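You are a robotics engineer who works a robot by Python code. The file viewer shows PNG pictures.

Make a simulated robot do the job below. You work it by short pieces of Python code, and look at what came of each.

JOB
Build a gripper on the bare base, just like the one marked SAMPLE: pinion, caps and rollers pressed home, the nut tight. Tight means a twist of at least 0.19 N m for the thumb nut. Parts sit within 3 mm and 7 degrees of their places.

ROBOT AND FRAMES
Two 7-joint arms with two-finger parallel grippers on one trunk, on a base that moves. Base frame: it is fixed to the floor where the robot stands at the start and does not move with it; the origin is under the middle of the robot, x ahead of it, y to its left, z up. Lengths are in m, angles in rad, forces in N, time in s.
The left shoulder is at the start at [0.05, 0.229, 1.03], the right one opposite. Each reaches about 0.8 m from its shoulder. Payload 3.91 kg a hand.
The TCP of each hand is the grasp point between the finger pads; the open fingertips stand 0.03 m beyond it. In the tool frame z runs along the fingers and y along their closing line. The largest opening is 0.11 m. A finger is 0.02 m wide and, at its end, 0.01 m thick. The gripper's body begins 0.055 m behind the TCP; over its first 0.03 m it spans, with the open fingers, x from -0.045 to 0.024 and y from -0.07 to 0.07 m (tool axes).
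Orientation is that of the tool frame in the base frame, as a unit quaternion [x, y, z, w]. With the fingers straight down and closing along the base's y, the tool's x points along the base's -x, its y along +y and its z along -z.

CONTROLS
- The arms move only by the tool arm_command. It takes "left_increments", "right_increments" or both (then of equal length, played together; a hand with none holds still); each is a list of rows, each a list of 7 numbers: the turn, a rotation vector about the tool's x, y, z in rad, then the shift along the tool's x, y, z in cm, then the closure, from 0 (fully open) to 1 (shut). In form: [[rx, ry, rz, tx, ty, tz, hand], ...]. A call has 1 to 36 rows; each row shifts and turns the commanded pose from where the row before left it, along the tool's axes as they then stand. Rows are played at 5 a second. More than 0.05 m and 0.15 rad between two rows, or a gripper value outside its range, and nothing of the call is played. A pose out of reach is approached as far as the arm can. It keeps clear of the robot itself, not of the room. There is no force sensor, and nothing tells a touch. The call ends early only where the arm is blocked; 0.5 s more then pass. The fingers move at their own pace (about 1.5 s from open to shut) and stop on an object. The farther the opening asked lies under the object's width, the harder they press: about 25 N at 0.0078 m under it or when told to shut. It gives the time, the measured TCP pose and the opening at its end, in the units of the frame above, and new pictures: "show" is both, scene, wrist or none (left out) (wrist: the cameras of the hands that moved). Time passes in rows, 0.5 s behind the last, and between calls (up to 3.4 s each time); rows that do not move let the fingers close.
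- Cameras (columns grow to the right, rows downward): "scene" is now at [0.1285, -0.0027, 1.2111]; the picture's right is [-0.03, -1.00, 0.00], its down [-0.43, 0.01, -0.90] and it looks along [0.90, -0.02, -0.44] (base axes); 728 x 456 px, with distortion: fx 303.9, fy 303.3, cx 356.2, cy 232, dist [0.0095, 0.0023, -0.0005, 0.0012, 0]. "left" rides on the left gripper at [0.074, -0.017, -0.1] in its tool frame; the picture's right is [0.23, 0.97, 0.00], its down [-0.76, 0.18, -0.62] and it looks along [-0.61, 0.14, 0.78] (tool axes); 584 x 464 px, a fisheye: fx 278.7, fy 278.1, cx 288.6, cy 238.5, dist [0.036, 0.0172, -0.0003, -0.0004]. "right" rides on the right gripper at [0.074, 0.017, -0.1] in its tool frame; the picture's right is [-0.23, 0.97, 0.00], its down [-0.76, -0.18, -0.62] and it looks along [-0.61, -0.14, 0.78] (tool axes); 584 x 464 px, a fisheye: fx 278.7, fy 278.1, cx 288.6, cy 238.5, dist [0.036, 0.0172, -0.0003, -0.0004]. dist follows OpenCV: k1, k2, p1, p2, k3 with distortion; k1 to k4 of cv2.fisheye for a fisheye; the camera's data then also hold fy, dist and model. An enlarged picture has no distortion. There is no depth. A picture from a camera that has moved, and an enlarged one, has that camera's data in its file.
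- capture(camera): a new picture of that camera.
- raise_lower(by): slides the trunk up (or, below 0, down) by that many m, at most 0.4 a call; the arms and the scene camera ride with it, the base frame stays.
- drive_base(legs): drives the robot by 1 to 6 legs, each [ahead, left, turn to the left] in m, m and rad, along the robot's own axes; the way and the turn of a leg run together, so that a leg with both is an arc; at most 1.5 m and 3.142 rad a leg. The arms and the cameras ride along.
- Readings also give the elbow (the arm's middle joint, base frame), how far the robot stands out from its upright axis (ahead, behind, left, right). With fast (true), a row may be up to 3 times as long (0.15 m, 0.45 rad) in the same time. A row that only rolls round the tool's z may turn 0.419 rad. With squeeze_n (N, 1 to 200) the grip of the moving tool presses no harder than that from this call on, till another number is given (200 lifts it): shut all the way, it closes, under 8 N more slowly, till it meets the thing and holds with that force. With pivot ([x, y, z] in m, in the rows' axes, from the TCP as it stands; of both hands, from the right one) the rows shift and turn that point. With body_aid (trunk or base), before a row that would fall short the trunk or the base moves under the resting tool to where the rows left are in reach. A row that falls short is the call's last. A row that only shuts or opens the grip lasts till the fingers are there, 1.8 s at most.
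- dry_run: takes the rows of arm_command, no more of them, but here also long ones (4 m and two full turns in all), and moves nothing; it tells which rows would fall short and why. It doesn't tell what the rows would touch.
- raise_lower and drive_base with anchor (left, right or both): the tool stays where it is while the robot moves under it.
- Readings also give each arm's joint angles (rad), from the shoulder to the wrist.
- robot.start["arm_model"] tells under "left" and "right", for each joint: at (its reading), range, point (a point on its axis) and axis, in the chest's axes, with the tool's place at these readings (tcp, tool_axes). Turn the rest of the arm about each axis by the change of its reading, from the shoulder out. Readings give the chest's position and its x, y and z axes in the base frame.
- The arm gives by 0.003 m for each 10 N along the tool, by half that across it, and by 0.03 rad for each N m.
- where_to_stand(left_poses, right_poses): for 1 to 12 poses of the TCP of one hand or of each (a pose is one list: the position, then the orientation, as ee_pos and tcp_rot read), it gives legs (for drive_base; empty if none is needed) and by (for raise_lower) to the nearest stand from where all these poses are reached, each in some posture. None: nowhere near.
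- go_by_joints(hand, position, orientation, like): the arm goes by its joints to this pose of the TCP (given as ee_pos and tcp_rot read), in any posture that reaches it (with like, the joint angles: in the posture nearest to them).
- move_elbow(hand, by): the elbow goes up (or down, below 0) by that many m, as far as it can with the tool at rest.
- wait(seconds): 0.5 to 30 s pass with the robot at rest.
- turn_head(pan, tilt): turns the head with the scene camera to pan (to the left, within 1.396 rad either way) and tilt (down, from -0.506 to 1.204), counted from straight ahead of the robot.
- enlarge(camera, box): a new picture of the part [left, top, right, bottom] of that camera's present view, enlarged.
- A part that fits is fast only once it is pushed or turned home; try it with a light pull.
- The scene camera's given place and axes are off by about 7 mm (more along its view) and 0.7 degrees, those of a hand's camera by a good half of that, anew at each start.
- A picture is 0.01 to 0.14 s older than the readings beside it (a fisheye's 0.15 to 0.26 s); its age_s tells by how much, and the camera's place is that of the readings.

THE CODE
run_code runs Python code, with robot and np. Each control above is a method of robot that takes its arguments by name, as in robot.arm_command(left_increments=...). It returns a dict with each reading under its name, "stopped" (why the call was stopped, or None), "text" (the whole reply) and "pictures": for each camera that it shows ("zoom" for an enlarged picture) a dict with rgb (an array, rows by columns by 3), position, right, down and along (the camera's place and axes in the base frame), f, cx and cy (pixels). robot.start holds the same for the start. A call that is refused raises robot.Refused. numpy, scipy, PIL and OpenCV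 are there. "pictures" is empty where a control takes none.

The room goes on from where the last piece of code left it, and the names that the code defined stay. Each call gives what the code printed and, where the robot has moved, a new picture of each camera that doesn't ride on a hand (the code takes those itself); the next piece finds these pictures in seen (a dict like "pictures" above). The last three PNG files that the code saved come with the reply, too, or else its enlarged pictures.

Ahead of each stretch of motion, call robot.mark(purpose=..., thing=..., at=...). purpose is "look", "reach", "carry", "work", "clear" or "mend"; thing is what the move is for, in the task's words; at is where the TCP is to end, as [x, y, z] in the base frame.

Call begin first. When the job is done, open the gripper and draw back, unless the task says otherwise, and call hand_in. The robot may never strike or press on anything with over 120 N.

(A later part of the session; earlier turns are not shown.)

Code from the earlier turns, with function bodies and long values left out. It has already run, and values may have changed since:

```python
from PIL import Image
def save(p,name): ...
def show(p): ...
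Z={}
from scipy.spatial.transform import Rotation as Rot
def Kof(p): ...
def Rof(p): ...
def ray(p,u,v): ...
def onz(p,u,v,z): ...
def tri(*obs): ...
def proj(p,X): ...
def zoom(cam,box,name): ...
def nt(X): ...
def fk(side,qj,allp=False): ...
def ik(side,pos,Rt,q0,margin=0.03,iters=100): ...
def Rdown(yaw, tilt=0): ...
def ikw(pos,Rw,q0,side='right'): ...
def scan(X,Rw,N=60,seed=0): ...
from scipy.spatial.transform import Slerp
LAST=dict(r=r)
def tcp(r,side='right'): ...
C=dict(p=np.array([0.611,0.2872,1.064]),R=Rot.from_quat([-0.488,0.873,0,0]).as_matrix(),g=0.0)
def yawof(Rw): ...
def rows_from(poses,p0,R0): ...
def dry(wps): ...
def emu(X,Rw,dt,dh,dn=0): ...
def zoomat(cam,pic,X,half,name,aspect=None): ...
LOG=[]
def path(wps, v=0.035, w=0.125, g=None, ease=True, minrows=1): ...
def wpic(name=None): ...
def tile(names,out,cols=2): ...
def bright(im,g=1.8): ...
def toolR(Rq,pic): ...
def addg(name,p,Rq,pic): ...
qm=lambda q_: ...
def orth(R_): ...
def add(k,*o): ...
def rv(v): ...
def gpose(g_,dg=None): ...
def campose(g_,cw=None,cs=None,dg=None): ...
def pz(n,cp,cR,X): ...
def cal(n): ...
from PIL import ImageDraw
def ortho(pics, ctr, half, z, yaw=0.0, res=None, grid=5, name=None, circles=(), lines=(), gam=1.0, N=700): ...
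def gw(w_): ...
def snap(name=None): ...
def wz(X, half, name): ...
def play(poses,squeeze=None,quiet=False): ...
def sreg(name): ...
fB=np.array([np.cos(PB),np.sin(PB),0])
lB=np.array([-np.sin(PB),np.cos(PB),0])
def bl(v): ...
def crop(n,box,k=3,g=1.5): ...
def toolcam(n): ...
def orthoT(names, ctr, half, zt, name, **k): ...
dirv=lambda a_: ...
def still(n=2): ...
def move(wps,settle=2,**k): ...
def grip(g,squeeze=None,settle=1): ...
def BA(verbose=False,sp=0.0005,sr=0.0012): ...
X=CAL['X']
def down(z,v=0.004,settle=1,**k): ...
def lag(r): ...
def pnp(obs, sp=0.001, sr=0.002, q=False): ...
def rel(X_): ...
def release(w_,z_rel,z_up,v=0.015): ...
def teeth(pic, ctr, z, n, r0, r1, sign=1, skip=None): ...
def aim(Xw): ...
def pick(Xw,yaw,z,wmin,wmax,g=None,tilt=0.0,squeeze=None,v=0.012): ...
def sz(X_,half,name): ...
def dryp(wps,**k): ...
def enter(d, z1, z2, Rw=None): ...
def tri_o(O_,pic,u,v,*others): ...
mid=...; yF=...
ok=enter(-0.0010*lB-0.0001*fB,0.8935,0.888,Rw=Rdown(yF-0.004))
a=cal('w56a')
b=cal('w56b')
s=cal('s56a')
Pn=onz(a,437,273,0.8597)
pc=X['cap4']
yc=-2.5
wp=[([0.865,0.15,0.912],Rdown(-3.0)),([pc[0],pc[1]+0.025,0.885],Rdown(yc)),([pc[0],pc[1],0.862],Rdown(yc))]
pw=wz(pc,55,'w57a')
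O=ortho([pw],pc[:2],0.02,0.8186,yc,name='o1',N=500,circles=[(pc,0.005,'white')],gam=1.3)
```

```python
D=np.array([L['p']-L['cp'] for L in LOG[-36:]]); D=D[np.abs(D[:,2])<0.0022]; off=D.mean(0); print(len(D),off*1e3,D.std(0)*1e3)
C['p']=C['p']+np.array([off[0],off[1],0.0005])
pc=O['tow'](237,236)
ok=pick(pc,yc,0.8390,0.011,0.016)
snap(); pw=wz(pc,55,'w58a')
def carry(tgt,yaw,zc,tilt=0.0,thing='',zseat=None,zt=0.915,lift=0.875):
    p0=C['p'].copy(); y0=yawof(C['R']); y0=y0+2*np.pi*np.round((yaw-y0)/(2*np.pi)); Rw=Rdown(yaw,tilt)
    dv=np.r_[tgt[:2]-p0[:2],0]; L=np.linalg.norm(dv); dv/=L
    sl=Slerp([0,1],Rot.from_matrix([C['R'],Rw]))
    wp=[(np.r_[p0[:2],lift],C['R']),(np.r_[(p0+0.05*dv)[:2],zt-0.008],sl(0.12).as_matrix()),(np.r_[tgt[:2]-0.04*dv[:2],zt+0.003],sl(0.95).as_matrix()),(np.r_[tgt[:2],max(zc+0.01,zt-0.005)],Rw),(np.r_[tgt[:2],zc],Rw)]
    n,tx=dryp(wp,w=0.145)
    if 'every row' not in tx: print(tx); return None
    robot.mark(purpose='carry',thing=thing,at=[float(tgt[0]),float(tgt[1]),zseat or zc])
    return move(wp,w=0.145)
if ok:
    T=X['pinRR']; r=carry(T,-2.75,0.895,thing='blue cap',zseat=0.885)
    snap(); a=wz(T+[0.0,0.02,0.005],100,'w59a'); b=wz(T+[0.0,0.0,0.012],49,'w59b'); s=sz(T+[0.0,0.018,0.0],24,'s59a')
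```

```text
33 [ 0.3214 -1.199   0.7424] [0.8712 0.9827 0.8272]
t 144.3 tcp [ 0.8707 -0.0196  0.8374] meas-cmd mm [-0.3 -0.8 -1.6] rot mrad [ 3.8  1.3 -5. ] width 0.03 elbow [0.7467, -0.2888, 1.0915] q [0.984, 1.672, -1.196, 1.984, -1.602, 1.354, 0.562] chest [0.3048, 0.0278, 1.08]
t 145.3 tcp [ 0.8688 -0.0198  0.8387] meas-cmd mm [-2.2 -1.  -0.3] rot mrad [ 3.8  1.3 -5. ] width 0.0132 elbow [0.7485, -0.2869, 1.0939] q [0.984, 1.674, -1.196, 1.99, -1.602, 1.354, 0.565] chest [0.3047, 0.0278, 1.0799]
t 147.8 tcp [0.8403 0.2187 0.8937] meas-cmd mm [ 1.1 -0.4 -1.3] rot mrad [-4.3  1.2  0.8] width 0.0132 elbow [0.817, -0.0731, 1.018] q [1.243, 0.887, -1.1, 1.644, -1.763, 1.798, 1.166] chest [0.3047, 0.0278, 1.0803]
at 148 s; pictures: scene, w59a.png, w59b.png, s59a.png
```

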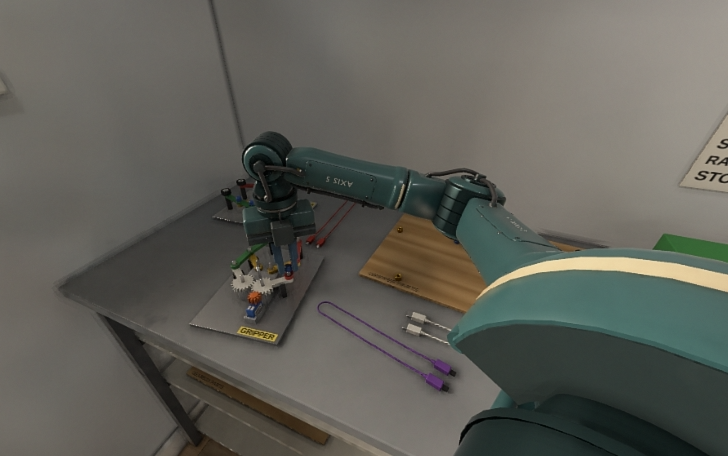

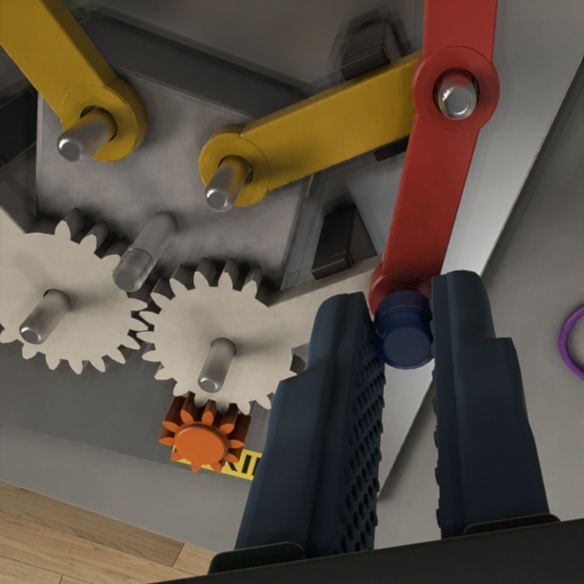

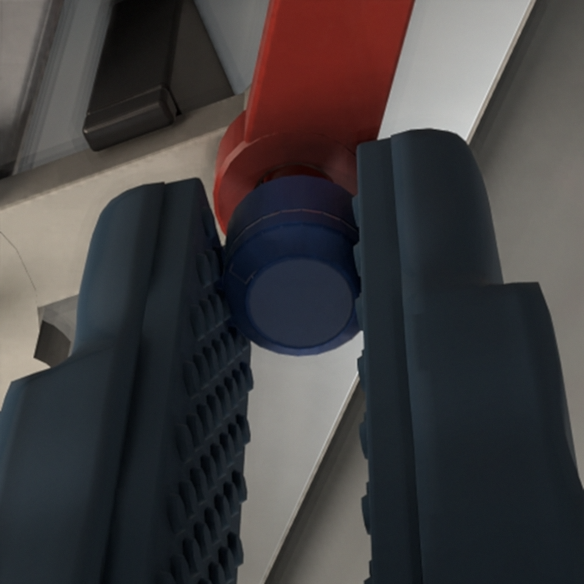

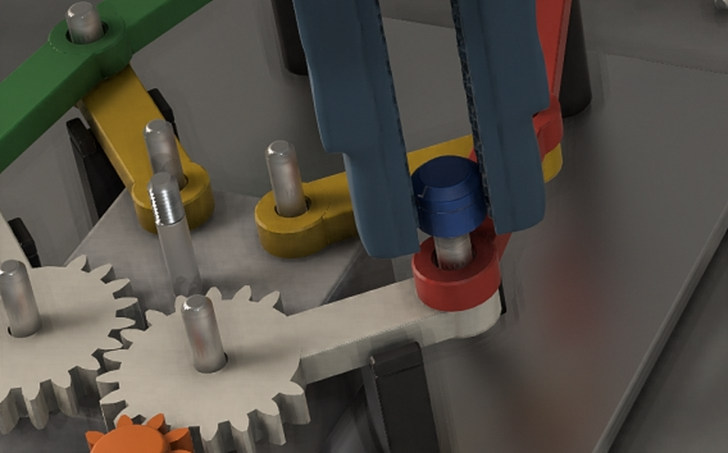

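```python
pnp([('w59a','FLt',69,149),('w59a','FRt',218,200),('w59a','STt',125,280),('w59a','RLt',30,336),('w59a','RRt',208,385),('w59a','pinFR',459,101)],sp=0.0015)
pnp([('s59a','RRt',195,304),('s59a','STt',161,181),('s59a','FRt',280,148),('s59a','RLt',10,268),('s59a','FLt',156,128),('s59a','pinFL',81,10)])
b=cal('w59b'); s=cal('s59a'); tp,tR=gpose(LAST['g'])
Hh,e=tri((b,300,302),(s,446,173)); d=Hh-T; print('cap',bl(d),e,tR.T@(Hh-tp))
def over(n,circs,box,k=3,g=1.6):
    p=cal(n); im=Image.fromarray(crop(n,box,k,g)); dr=ImageDraw.Draw(im)
    for X_,r_,col in circs:
        an=np.linspace(0,2*np.pi,40,endpoint=False); uv=proj(p,np.array(X_)+r_*np.stack([np.cos(an),np.sin(an),0*an],1))
        for u,v in uv: u=(u+0.5-box[0])*k-0.5; v=(v+0.5-box[1])*k-0.5; dr.ellipse([u-1,v-1,u+1,v+1],fill=col)
    return np.array(im)
def overat(n,circs,Xc,half,k=3,g=1.6):
    u,v=proj(cal(n),Xc)[0]; h,w_=Z[n]['rgb'].shape[:2]; u=int(np.clip(u,half,w_-half)); v=int(np.clip(v,half,h-half)); return over(n,circs,[u-half,v-half,u+half,v+half],k,g)
cs=[(Hh,0.0048,'yellow'),(Hh-[0,0,0.0117],0.007,'yellow'),(np.r_[T[:2],0.853],0.003,'white')]
tile([overat('w59b',cs,Hh-[0,0,0.008],130,2),overat('s59a',cs,Hh-[0,0,0.01],87,3)],'t1.png')
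```

```text
pnp w59 [-0.3 -0.2  0.2 -0.1  0.5 -0.1] res [ 1.  -0.2 -1.  -0.8  0.6 -0.3 -0.6 -0.   0.2  1.4 -0.3  0.1]
pnp S_w59 [ 0.6 -0.5  0.1 -1.2  0.3  2.4] res [ 0.6 -1.   2.   0.5 -0.1  0.  -1.2 -0.4  1.7 -1.2 -3.1  2.3]
cap [ 1.2029 -0.3435 14.3733] [0.03, 0.03] [0.0003 0.0001 0.0202]
at 148 s; pictures: t1.png
```

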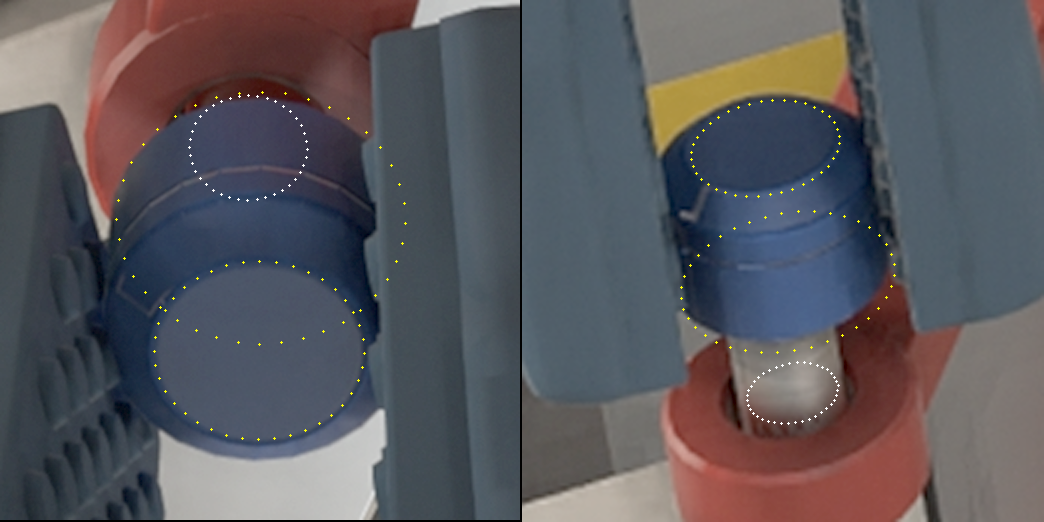

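```python
ok=enter(0.0013*fB-0.0005*lB,0.893,0.8875)
snap(); b=wz(T+[0.0,0.0,0.008],49,'w60b'); s=sz(T+[0.0,0.018,0.0],24,'s60a')
```

```text
t 148.8 tcp [0.8382 0.2192 0.887 ] meas-cmd mm [ 0.2 -0.6 -0.5] rot mrad [-4.3  1.2  0.8] width 0.0132 elbow [0.8194, -0.0756, 1.0178] q [1.232, 0.885, -1.105, 1.648, -1.77, 1.785, 1.171] chest [0.3048, 0.0277, 1.0803]
at 149 s; pictures: scene, w60b.png, s60a.png
```

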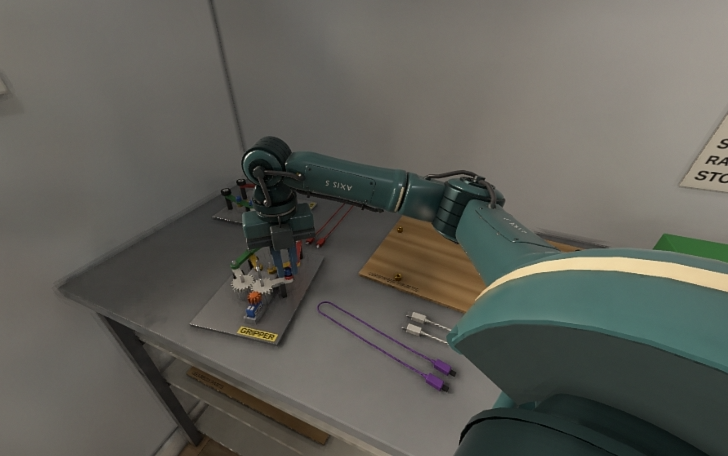

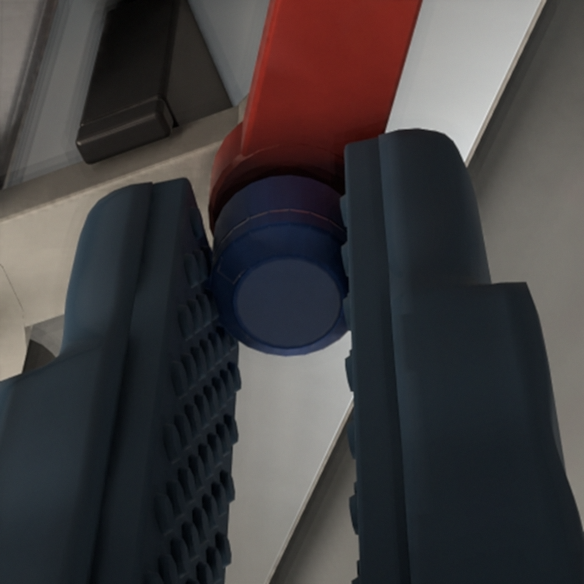

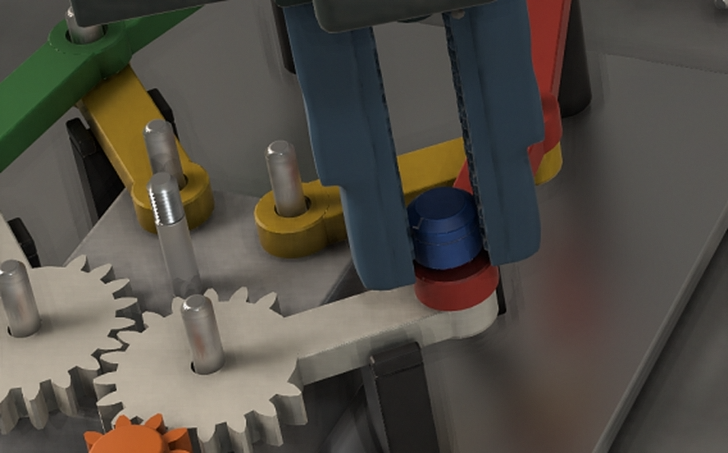

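```python
robot.mark(purpose='work',thing='blue cap (press home)',at=[C['p'][0],C['p'][1],0.884])
r=down(0.881,v=0.0025)
snap(); s=sz(T+[0.0,0.018,0.0],24,'s61a')
r=down(0.877,v=0.002)
snap(); b=wz(T+[0.0,0.0,0.008],49,'w62b'); s=sz(T+[0.0,0.018,0.0],24,'s62a')
tile([crop(n,[380,160,540,360],2) for n in ['s60a','s61a','s62a']],'t1.png',cols=3)
```

```text
t 149.7 tcp [0.8389 0.2187 0.8848] meas-cmd mm [ 0.9 -1.1  3.8] rot mrad [-2.  -0.4  0.8] width 0.0132 elbow [0.8165, -0.0712, 1.0166] q [1.225, 0.887, -1.107, 1.646, -1.775, 1.778, 1.168] chest [0.3042, 0.0274, 1.0804]
t 150.6 tcp [0.8389 0.2186 0.8845] meas-cmd mm [ 0.9 -1.2  7.5] rot mrad [-1.2 -4.3 -3.1] width 0.0132 elbow [0.8144, -0.0732, 1.0144] q [1.223, 0.887, -1.105, 1.648, -1.778, 1.775, 1.169] chest [0.3038, 0.0262, 1.0805]
at 151 s; pictures: scene, w62b.png, s62a.png, t1.png
```

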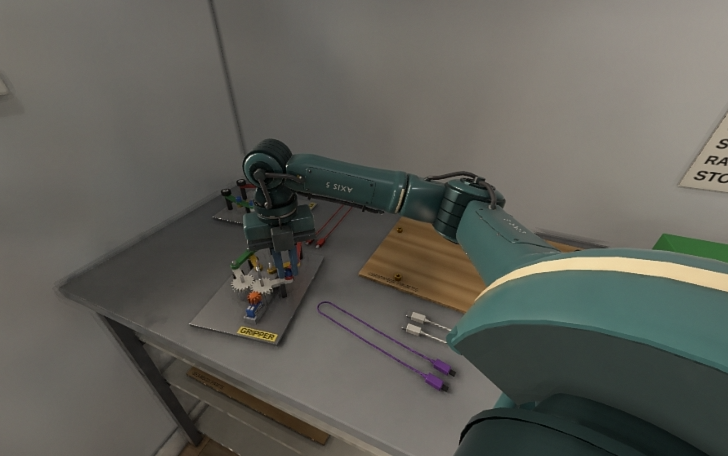

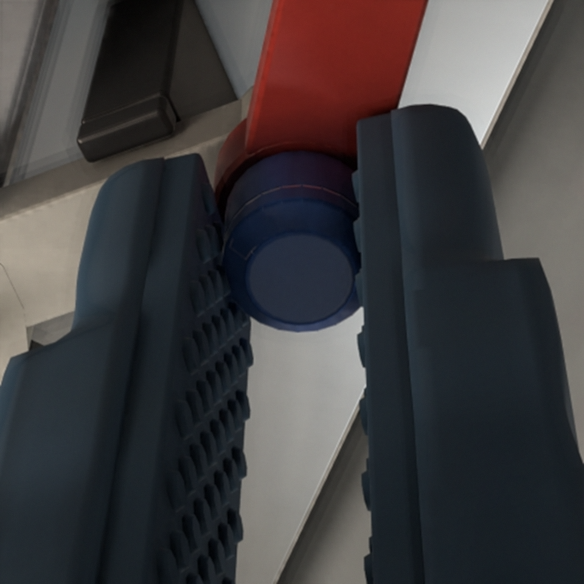

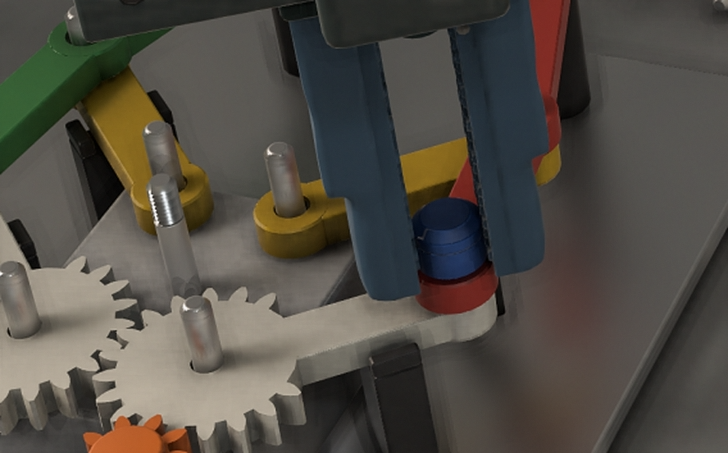

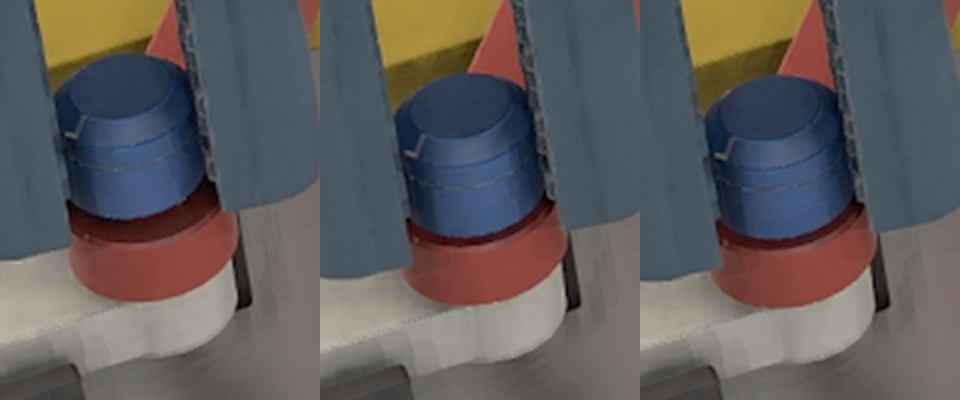

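```python
r=down(0.8872,v=0.004,settle=2)
snap(); s=sz(T+[0.0,0.018,0.0],24,'s63a')
tile([crop(n,[330,160,540,400],2) for n in ['s62a','s63a']],'t1.png',cols=2)
```

```text
t 151.7 tcp [0.8393 0.22   0.8861] meas-cmd mm [ 1.3  0.2 -1.1] rot mrad [-6.3  0.8  0.8] width 0.0132 elbow [0.8163, -0.074, 1.018] q [1.23, 0.883, -1.107, 1.644, -1.773, 1.785, 1.169] chest [0.3059, 0.0285, 1.0803]
at 152 s; pictures: scene, s63a.png, t1.png
```

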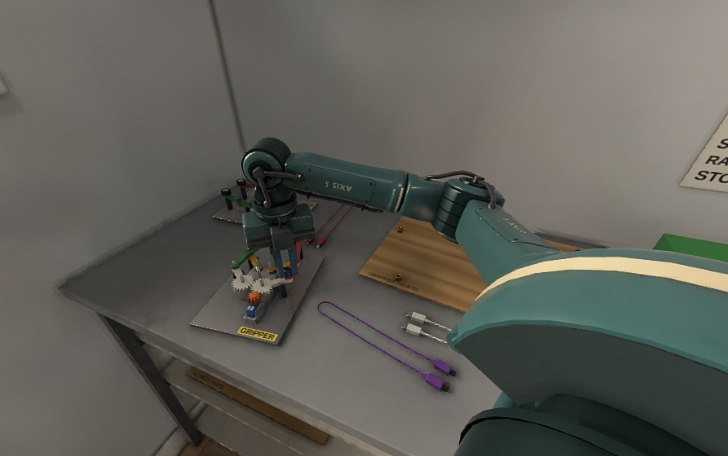

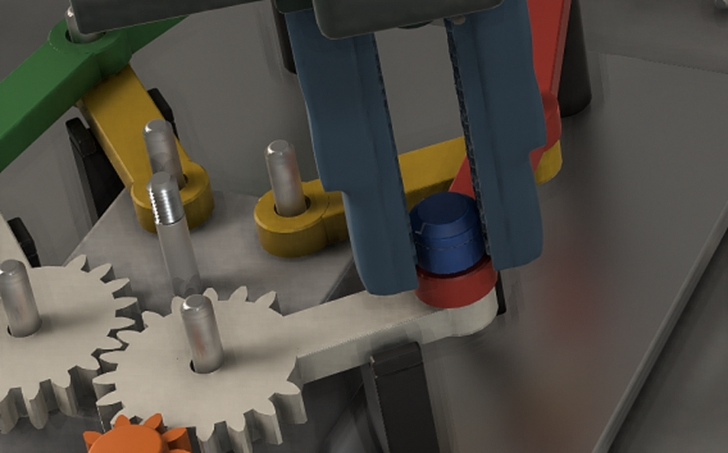

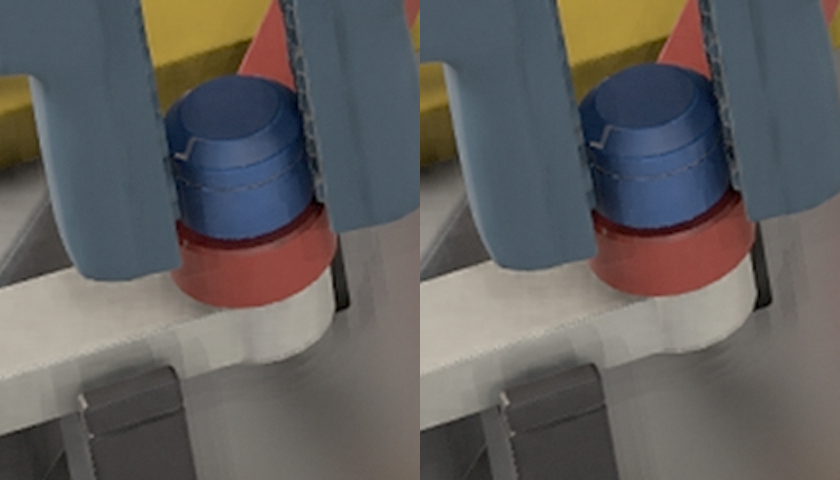

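```python
r=down(0.8835,v=0.004,settle=0)
robot.mark(purpose='clear',thing='blue cap',at=[C['p'][0],C['p'][1],0.91])
def depart(w_,z_rel,z_up,wps,thing,at,g=None,**k):
    # open, rise and go on to the next hover in one path
    p0=C['p'].copy(); g_=gw(w_)
    play([(np.r_[p0[:2],z_rel],C['R'],C['g']),(np.r_[p0[:2],z_rel],C['R'],g_),(np.r_[p0[:2],z_rel],C['R'],g_),(np.r_[p0[:2],z_rel+0.008],C['R'],g_)],quiet=True)
    robot.mark(purpose='reach',thing=thing,at=[float(x) for x in at])
    return move([(np.r_[p0[:2],z_up],C['R'])]+wps,g=g,w=0.145,**k)
pc=X['cap3']; yc=-1.4
r=depart(0.026,0.8848,0.91,[([0.87,0.16,0.915],Rdown(-2.5)),([pc[0]-0.01,pc[1]+0.025,0.885],Rdown(yc-0.05)),([pc[0],pc[1],0.862],Rdown(yc))],'blue cap',[pc[0],pc[1],0.839],g=gw(0.03))
snap(); pw=wz(pc,55,'w64a'); s=sz([0.86,0.262,0.85],34,'s64a')
O=ortho([pw],pc[:2],0.02,0.8186,yc,name='o1',N=500,circles=[(pc,0.0048,'white')],gam=1.3)
```

```text
t 152.4 tcp [0.8392 0.2195 0.8848] meas-cmd mm [ 1.2 -0.3  1.3] rot mrad [-5.9 -1.2  0.8] width 0.0132 elbow [0.8163, -0.074, 1.018] q [1.227, 0.883, -1.107, 1.644, -1.775, 1.782, 1.169] chest [0.3057, 0.0282, 1.0805]
t 157.0 tcp [ 1.0273 -0.1391  0.86  ] meas-cmd mm [ 0.4  0.5 -2. ] rot mrad [-3.3  5.4 -3.8] width 0.0294 elbow [0.7579, -0.2703, 1.0806] q [0.972, 1.597, -1.094, 1.244, -1.518, 1.466, -1.216] chest [0.3058, 0.0286, 1.0804]
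at 157 s; pictures: scene, w64a.png, s64a.png, o1.png
```

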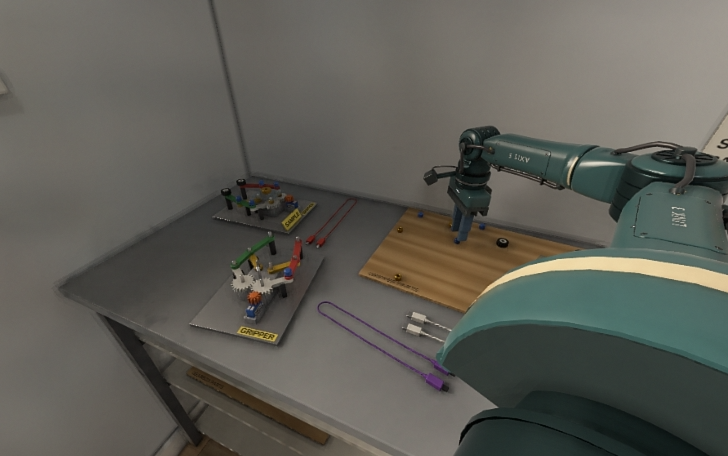

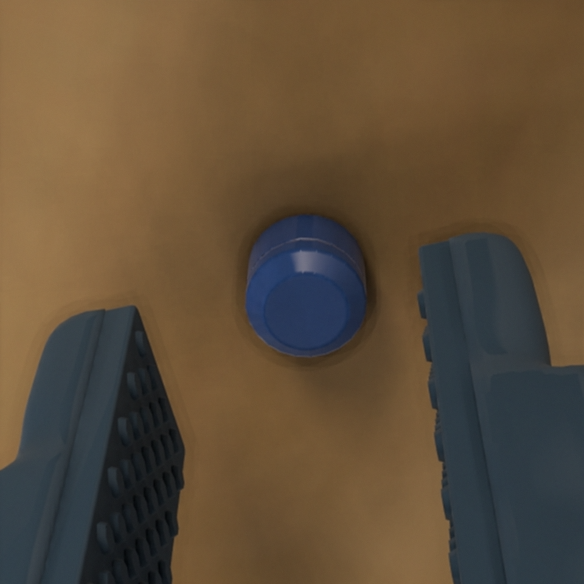

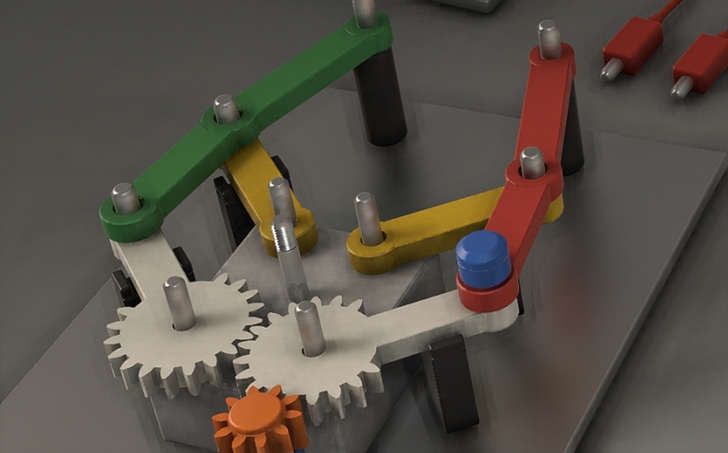

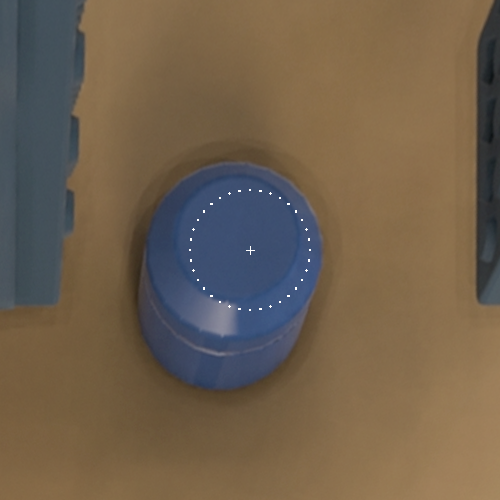

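```python
pnp([('s64a','RRt',306,307),('s64a','STt',281,227),('s64a','FRt',363,198),('s64a','RLt',175,283),('s64a','FLt',277,184)])
s=cal('s64a')
for k,uv in dict(pinFR=(531,155),pinFL=(223,101),pinRL=(122,190)).items(): print(k,rel(onz(s,*uv,0.8595)),rel(X[k]))
print(rel(onz(s,546,27,0.865)),rel(X['tipR']))
pc=O['tow'](239,238)
ok=pick(pc,yc,0.8395,0.011,0.016)
snap(); pw=wz(pc,55,'w65a')
if ok:
    T=X['pinFR']; r=carry(T,-0.05,0.8955,thing='blue cap',zseat=0.885)
    snap(); a=wz(T+[-0.03,0.025,0.0],100,'w66a'); b=wz(T+[0.0,0.0,0.012],49,'w66b'); s=sz(T+[-0.015,0.022,0.0],24,'s66a')
```

```text
pnp S_w64 [-0.1 -0.1  0.3  0.1 -0.1 -0.2] res [-0.9  1.5  0.8 -4.1  1.1  1.1 -1.8  0.9  0.9  0.4]
pinFR [ 78.9 -52.2 859.5] [ 79.3 -52.4 859.6]
pinFL [ 80.2  52.3 859.5] [ 79.   52.2 859.3]
pinRL [ 34.2  58.6 859.5] [ 33.3  58.4 859.6]
[134.9 -33.7 865. ] [136.  -34.2 865. ]
t 157.8 tcp [ 1.0274 -0.1402  0.8391] meas-cmd mm [-0.   0.7 -0.4] rot mrad [-3.3  5.4 -3.8] width 0.0294 elbow [0.7627, -0.2655, 1.0802] q [0.937, 1.581, -1.122, 1.223, -1.503, 1.403, -1.227] chest [0.3059, 0.0286, 1.0804]
t 158.8 tcp [ 1.0273 -0.1402  0.8391] meas-cmd mm [-0.1  0.7 -0.4] rot mrad [-3.3  5.4 -3.8] width 0.0131 elbow [0.7627, -0.2655, 1.0802] q [0.937, 1.581, -1.122, 1.223, -1.503, 1.403, -1.227] chest [0.3058, 0.0286, 1.0804]
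t 162.2 tcp [0.8865 0.2166 0.8952] meas-cmd mm [ 1.   0.1 -0.3] rot mrad [-2.  0. -2.] width 0.0131 elbow [0.8189, -0.0684, 1.027] q [1.257, 0.876, -1.084, 1.48, -1.798, 1.791, -1.689] chest [0.3048, 0.0272, 1.082]
at 162 s; pictures: scene, w66a.png, w66b.png, s66a.png
```

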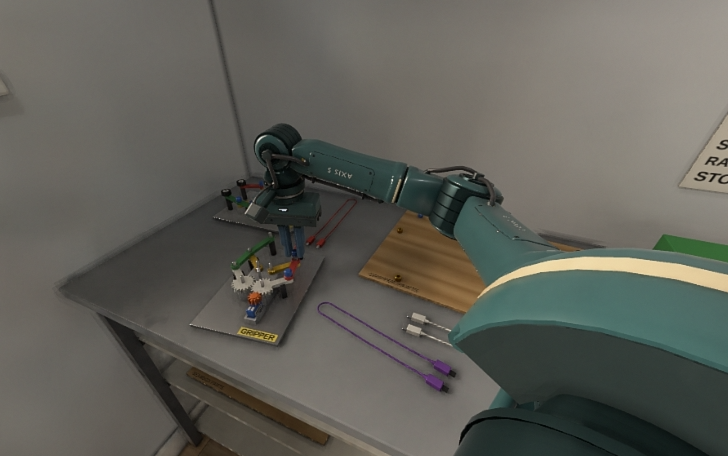

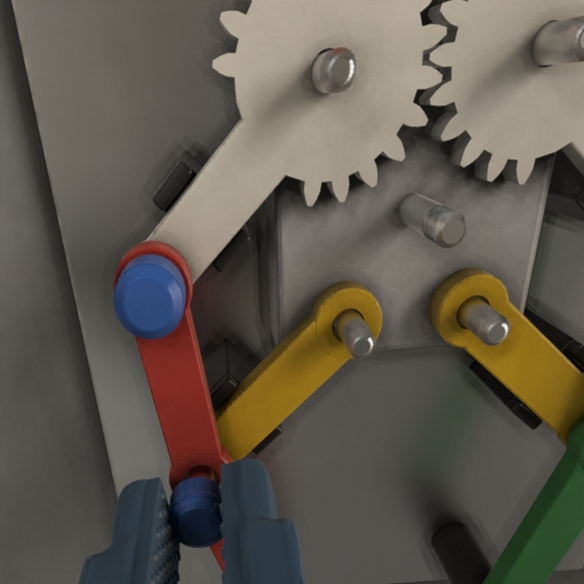

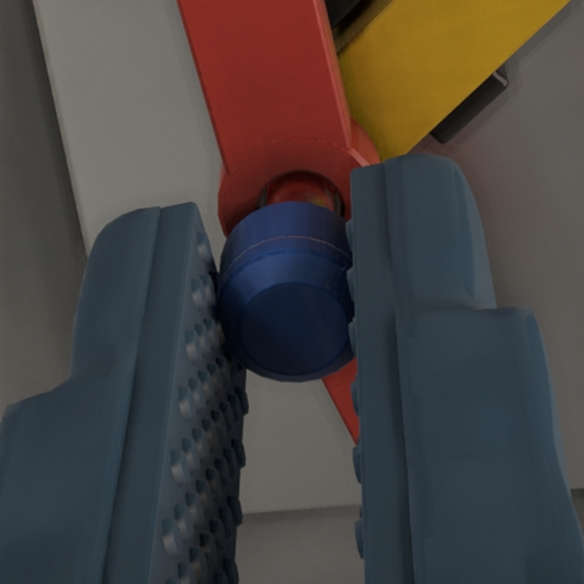

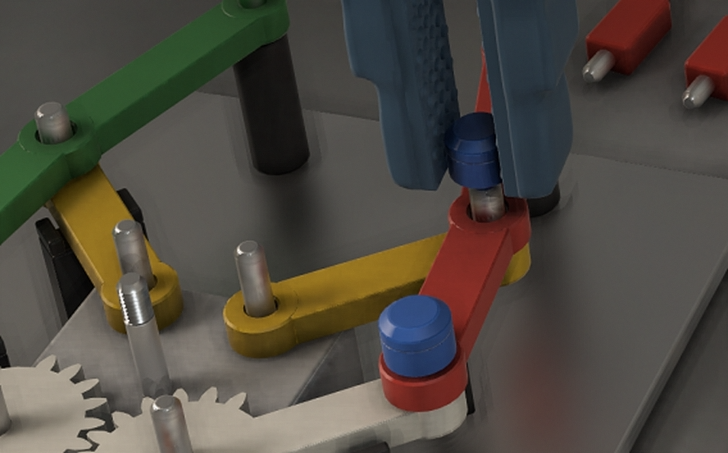

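```python
pnp([('w66a','FLt',497,331),('w66a','FRt',363,346),('w66a','STt',453,231),('w66a','RRt',341,70)],sp=0.0015)
pnp([('s66a','RRt',165,403),('s66a','STt',131,280),('s66a','FRt',247,248),('s66a','FLt',126,227)])
b=cal('w66b'); s=cal('s66a'); tp,tR=gpose(LAST['g'])
Hh,e=tri((b,293,328),(s,476,128)); d=Hh-T; print('cap',bl(d),e,tR.T@(Hh-tp))
for zt in [0.0198,0.0205,0.0212]: print(zt,bl(onz(b,293,328,tp[2]-zt)-T))
cs=[(Hh,0.0048,'yellow'),(Hh-[0,0,0.0107],0.007,'yellow'),(np.r_[T[:2],0.853],0.003,'white'),(np.r_[T[:2],0.853],0.008,'white')]
tile([overat('w66b',cs,Hh-[0,0,0.008],130,2),overat('s66a',cs,Hh-[0,0,0.01],87,3)],'t1.png')
```

```text
pnp w66 [-0.6 -0.4  0.6  0.2  0.3 -2.2] res [-0.5  1.5 -0.2 -0.9 -1.7  1.1  2.  -1.5]
pnp S_w66 [ 0.1 -0.  -0.1 -0.5  0.3  0.3] res [-0.8 -0.4  0.3  1.3  0.8 -0.4 -0.3 -0.4]
cap [ 0.0892 -0.1158 15.5082] [0.5, 0.5] [0.0003 0.0002 0.0207]
0.0198 [ 0.028  -0.3231 16.4095]
0.0205 [ 0.4722 -0.3785 15.7095]
0.0212 [ 0.9163 -0.4338 15.0095]
at 162 s; pictures: t1.png
```

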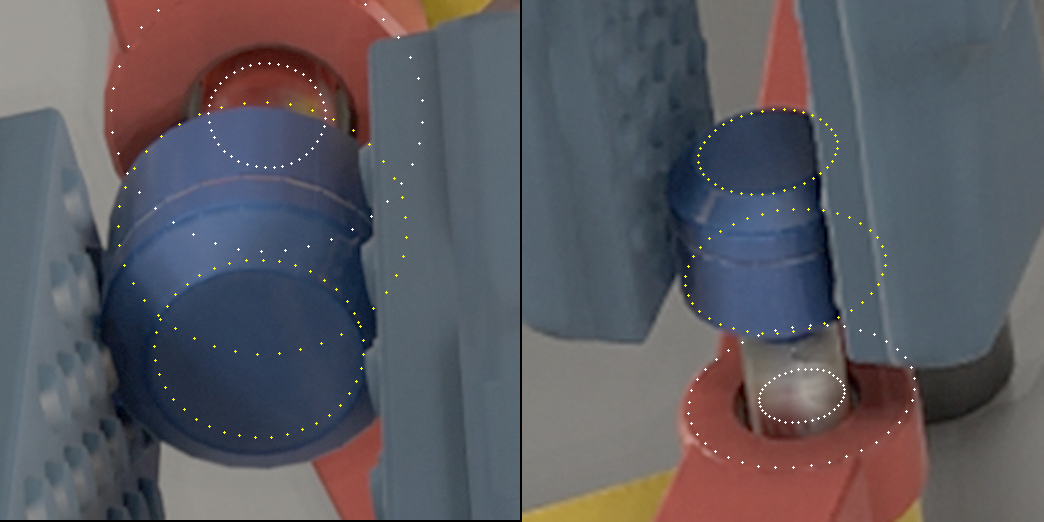

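```python
def presspull(zseat,Tg,tag,thing,over_=0.008,pull=0.0025,half=24):
    robot.mark(purpose='work',thing=thing+' (press home, try with a light pull)',at=[float(C['p'][0]),float(C['p'][1]),float(zseat)])
    r=down(zseat-over_,v=0.0025); zr=r['right_ee_pos'][2]
    snap(); sz(Tg,half,tag+'p'); wz(Tg+[0,0,0.008],49,tag+'pw')
    if zr>zseat+0.0022: print('NOT at the seat'); return False
    r=down(zseat+pull,v=0.004,settle=2)
    snap(); sz(Tg,half,tag+'q')
    tile([overat(tag+k,[],Tg,110,2) for k in 'pq'],'t1.png'); return True
zs=C['p'][2]-(Hh[2]-0.0107-0.853); print(zs)
ok=enter(0.0005*fB-0.0002*lB,0.893,zs+0.003)
if ok: presspull(zs,T,'c2','blue cap')
else: snap(); wz(T+[0.0,0.0,0.012],49,'w67b'); sz(T,24,'s67a')
```

```text
0.884058846685585
t 163.1 tcp [0.8855 0.2161 0.8869] meas-cmd mm [ 0.5 -0.6 -0.2] rot mrad [-2.  0. -2.] width 0.0131 elbow [0.8167, -0.0718, 1.0202] q [1.243, 0.874, -1.089, 1.482, -1.803, 1.773, -1.688] chest [0.3049, 0.0272, 1.082]
t 164.4 tcp [0.8845 0.2162 0.8849] meas-cmd mm [-0.5 -0.5  8.8] rot mrad [ 5.9 -4.1  0. ] width 0.0131 elbow [0.8159, -0.0726, 1.0196] q [1.232, 0.878, -1.089, 1.48, -1.808, 1.758, -1.693] chest [0.3047, 0.0273, 1.0831]
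t 165.5 tcp [0.8853 0.2157 0.8855] meas-cmd mm [ 0.3 -1.  -1.1] rot mrad [-2.  0.  2.] width 0.0131 elbow [0.82, -0.0687, 1.0218] q [1.239, 0.876, -1.089, 1.478, -1.805, 1.77, -1.691] chest [0.3043, 0.0273, 1.0824]
at 166 s; pictures: scene, c2pw.png, c2q.png, t1.png
```

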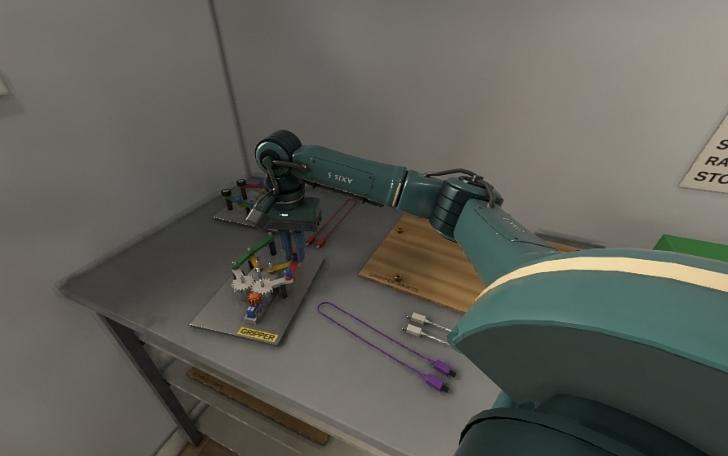

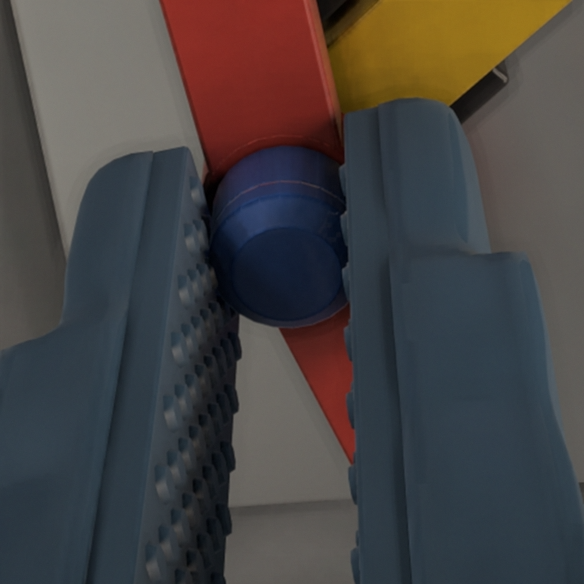

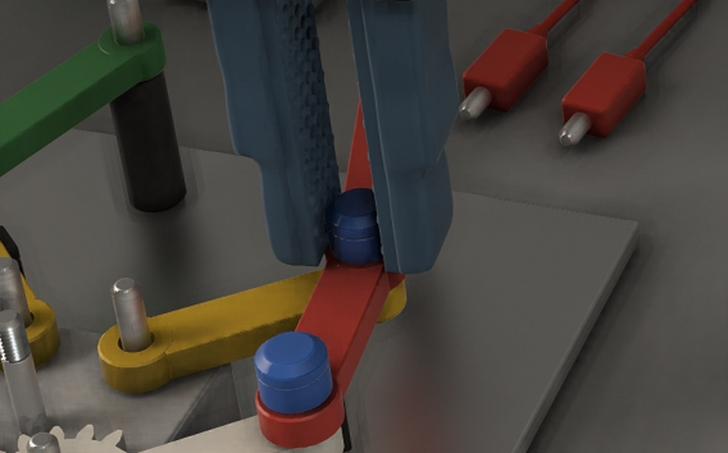

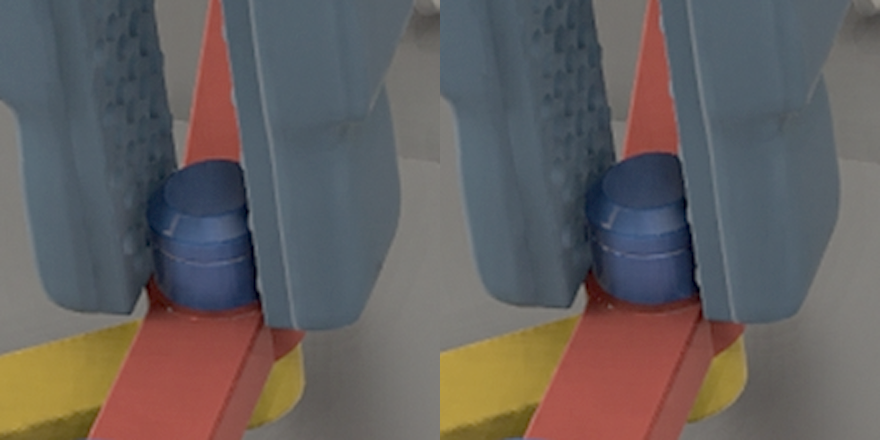

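```python
r=down(zs+0.004,v=0.004,settle=2)
snap(); sz(T,24,'c2q'); tile([overat('c2'+k,[],T,130,2) for k in 'pq'],'t1.png')
```

```text
t 166.2 tcp [0.8855 0.2169 0.8876] meas-cmd mm [ 0.5  0.2 -0.5] rot mrad [-2.  0.  2.] width 0.0131 elbow [0.815, -0.0704, 1.0222] q [1.243, 0.876, -1.089, 1.48, -1.803, 1.773, -1.691] chest [0.3044, 0.0273, 1.0825]
at 166 s; pictures: scene, c2q.png, t1.png
```

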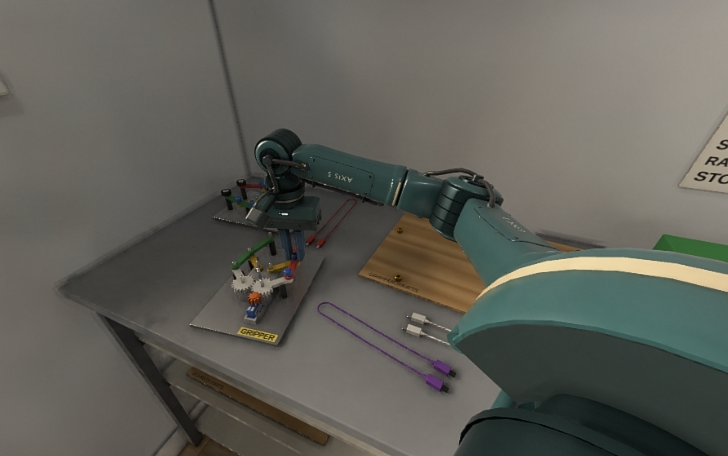

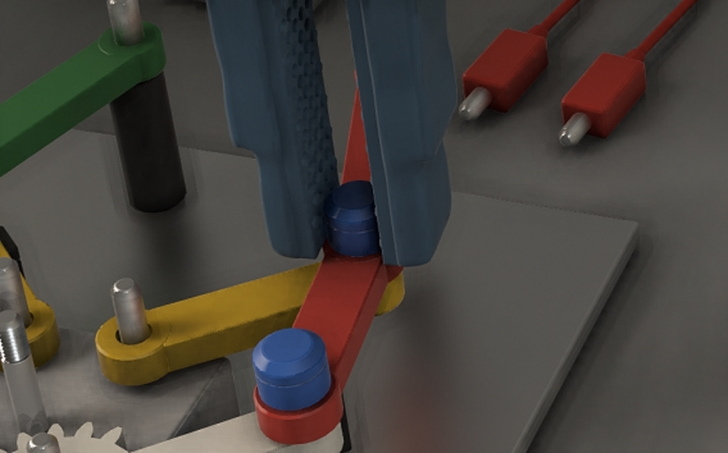

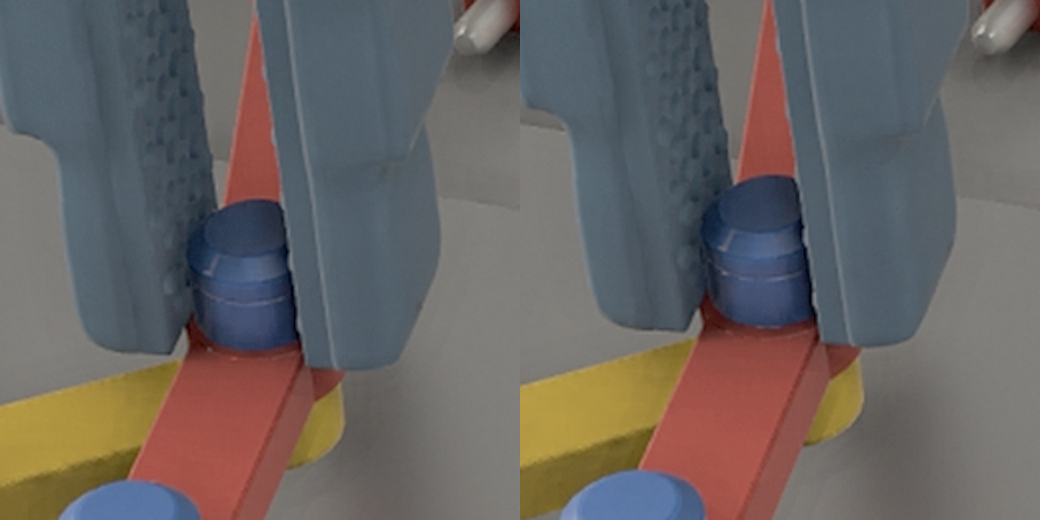

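```python
r=down(zs-0.001,v=0.004,settle=0)
def tcp_for(Xg,yaw,tilt,z): 
    return np.r_[(np.array(Xg)-0.026*np.sin(tilt)*dirv(yaw))[:2],z]
for k,yw in [('cap2',-0.35),('cap1',-0.25)]:
  for tl in [0.15,0.2,0.25,0.3,0.35]:
    g0=tcp_for(X[k],yw,tl,0.84); Rw=Rdown(yw,tl)
    print(k,tl,dryp([(np.r_[C['p'][:2],0.91],C['R']),(g0+[-0.02,0.02,0.045],Rw),(g0+[0,0,0.022],Rw),(g0,Rw),(g0+[0,0,0.03],Rw),([0.9,0.32,0.91],Rdown(-0.05,tl)),([0.9,0.32,0.885],Rdown(-0.05,tl))]))
```

```text
t 166.8 tcp [0.8857 0.2163 0.8844] meas-cmd mm [ 0.7 -0.4  1.3] rot mrad [0. 0. 2.] width 0.0131 elbow [0.8151, -0.0719, 1.0191] q [1.236, 0.876, -1.091, 1.478, -1.806, 1.765, -1.691] chest [0.304, 0.0271, 1.0826]
cap2 0.15 (35, 'every row is in reach')
cap2 0.2 (35, 'every row is in reach')
cap2 0.25 (35, 'every row is in reach')
cap2 0.3 (35, 'every row is in reach')
cap2 0.35 (34, 'every row is in reach')
cap1 0.15 (28, 'every row is in reach')
cap1 0.2 (28, 'every row is in reach')
cap1 0.25 (28, 'every row is in reach')
cap1 0.3 (28, 'every row is in reach')
cap1 0.35 (28, 'every row is in reach')
at 167 s; pictures: scene
```

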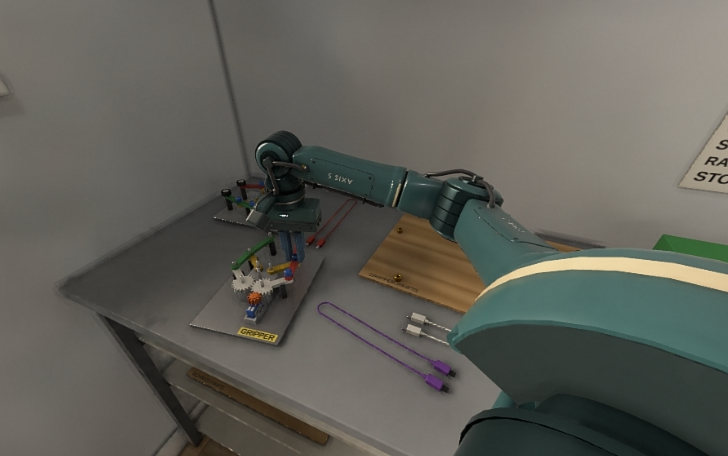

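```python
robot.mark(purpose='clear',thing='blue cap',at=[C['p'][0],C['p'][1],0.91])
pc=X['cap2']; yc=-0.35; tl=0.18; g0=tcp_for(pc,yc,tl,0.840); Rw=Rdown(yc,tl)
r=depart(0.026,zs+0.0005,0.91,[([0.91,0.15,0.915],Rdown(-0.12,0.03)),(g0+[-0.015,0.025,0.045],Rw),(g0+[0,0,0.022],Rw)],'blue cap',g0,g=gw(0.03))
snap(); pw=wz(pc,55,'w68a'); s=sz([0.86,0.262,0.85],34,'s68a')
O=ortho([pw],pc[:2],0.02,0.8186,yc,name='o1',N=500,circles=[(pc,0.0048,'white')],gam=1.3)
```

```text
t 172.0 tcp [ 1.0884 -0.2145  0.8613] meas-cmd mm [-1.2 -0.7 -0.7] rot mrad [ 3.2 -1.5 -0.8] width 0.0294 elbow [0.7642, -0.2651, 1.0806] q [0.953, 1.562, -1.073, 0.967, -1.611, 1.321, -2.501] chest [0.3043, 0.0273, 1.0825]
at 172 s; pictures: scene, w68a.png, s68a.png, o1.png
```

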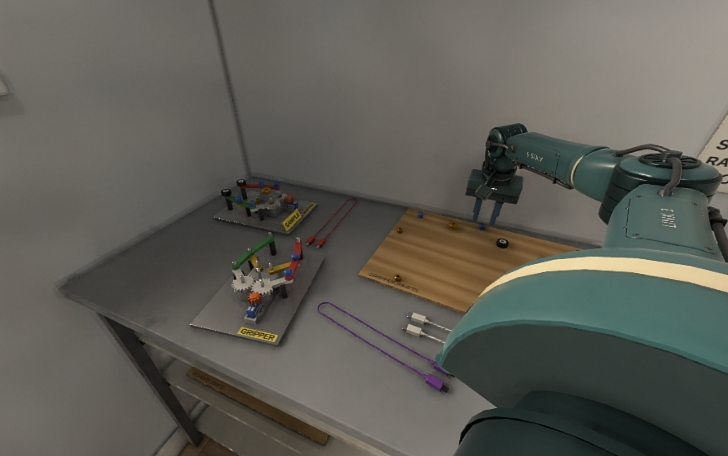

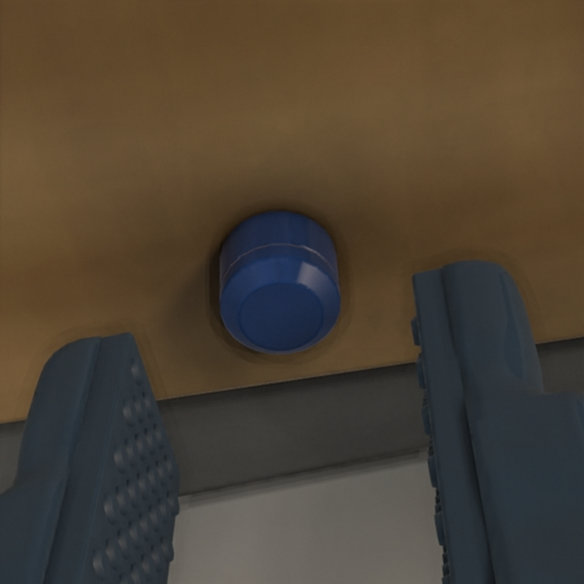

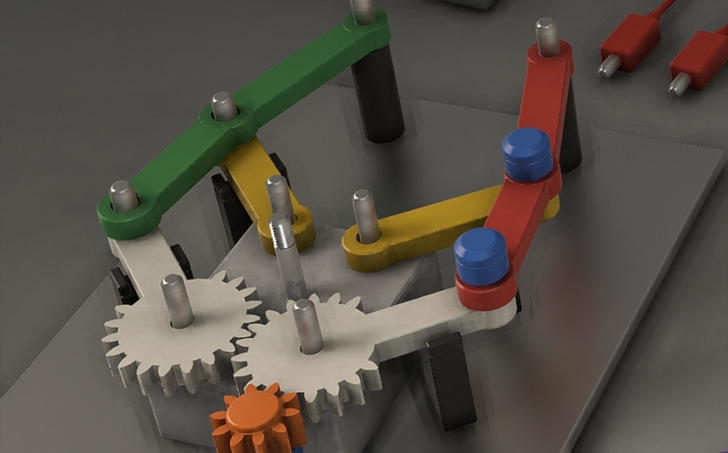

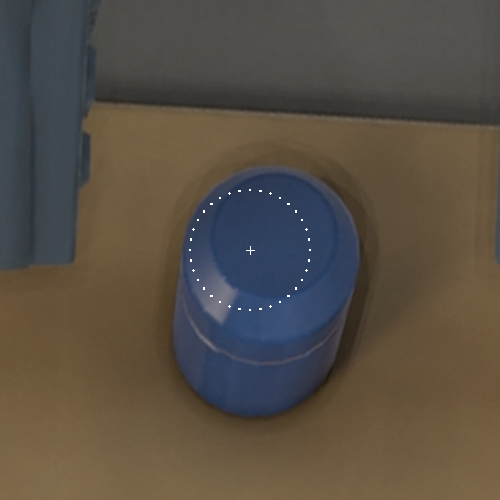

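```python
pc=O['tow'](274,236); g0=tcp_for(pc,yc,tl,0.8405)
ok=pick(g0,yc,0.8405,0.011,0.016,tilt=tl)
snap(); pw=wz(pc,55,'w69a')
if ok:
    T=X['pinFL']; yp_=0.12; r=carry(tcp_for(T,yp_,tl,0),yp_,0.8965,tilt=tl,thing='blue cap',zseat=0.886,zt=0.918)
    snap(); a=wz(T+[-0.03,-0.02,0.0],100,'w70a'); b=wz(T+[0.0,0.0,0.012],49,'w70b'); s=sz(T+[-0.02,-0.022,0.0],24,'s70a')
```

```text
t 172.9 tcp [ 1.0903 -0.216   0.8403] meas-cmd mm [-0.8 -0.6 -0.2] rot mrad [ 3.2 -1.5 -0.8] width 0.0294 elbow [0.7684, -0.2591, 1.0739] q [0.915, 1.543, -1.1, 0.935, -1.578, 1.262, -2.513] chest [0.3043, 0.0273, 1.0825]
t 173.9 tcp [ 1.0903 -0.216   0.8402] meas-cmd mm [-0.8 -0.6 -0.3] rot mrad [ 3.2 -1.5 -0.8] width 0.013 elbow [0.7684, -0.2591, 1.0739] q [0.915, 1.543, -1.1, 0.935, -1.578, 1.262, -2.513] chest [0.3043, 0.0273, 1.0825]
t 178.6 tcp [0.9    0.3189 0.8963] meas-cmd mm [ 0.8 -0.  -0.2] rot mrad [-0.5 -2.6 -1.5] width 0.013 elbow [0.7991, 0.0284, 1.0322] q [1.375, 0.571, -1.187, 1.169, -2.012, 1.703, -1.874] chest [0.3048, 0.0268, 1.0785]
at 179 s; pictures: scene, w70a.png, w70b.png, s70a.png
```

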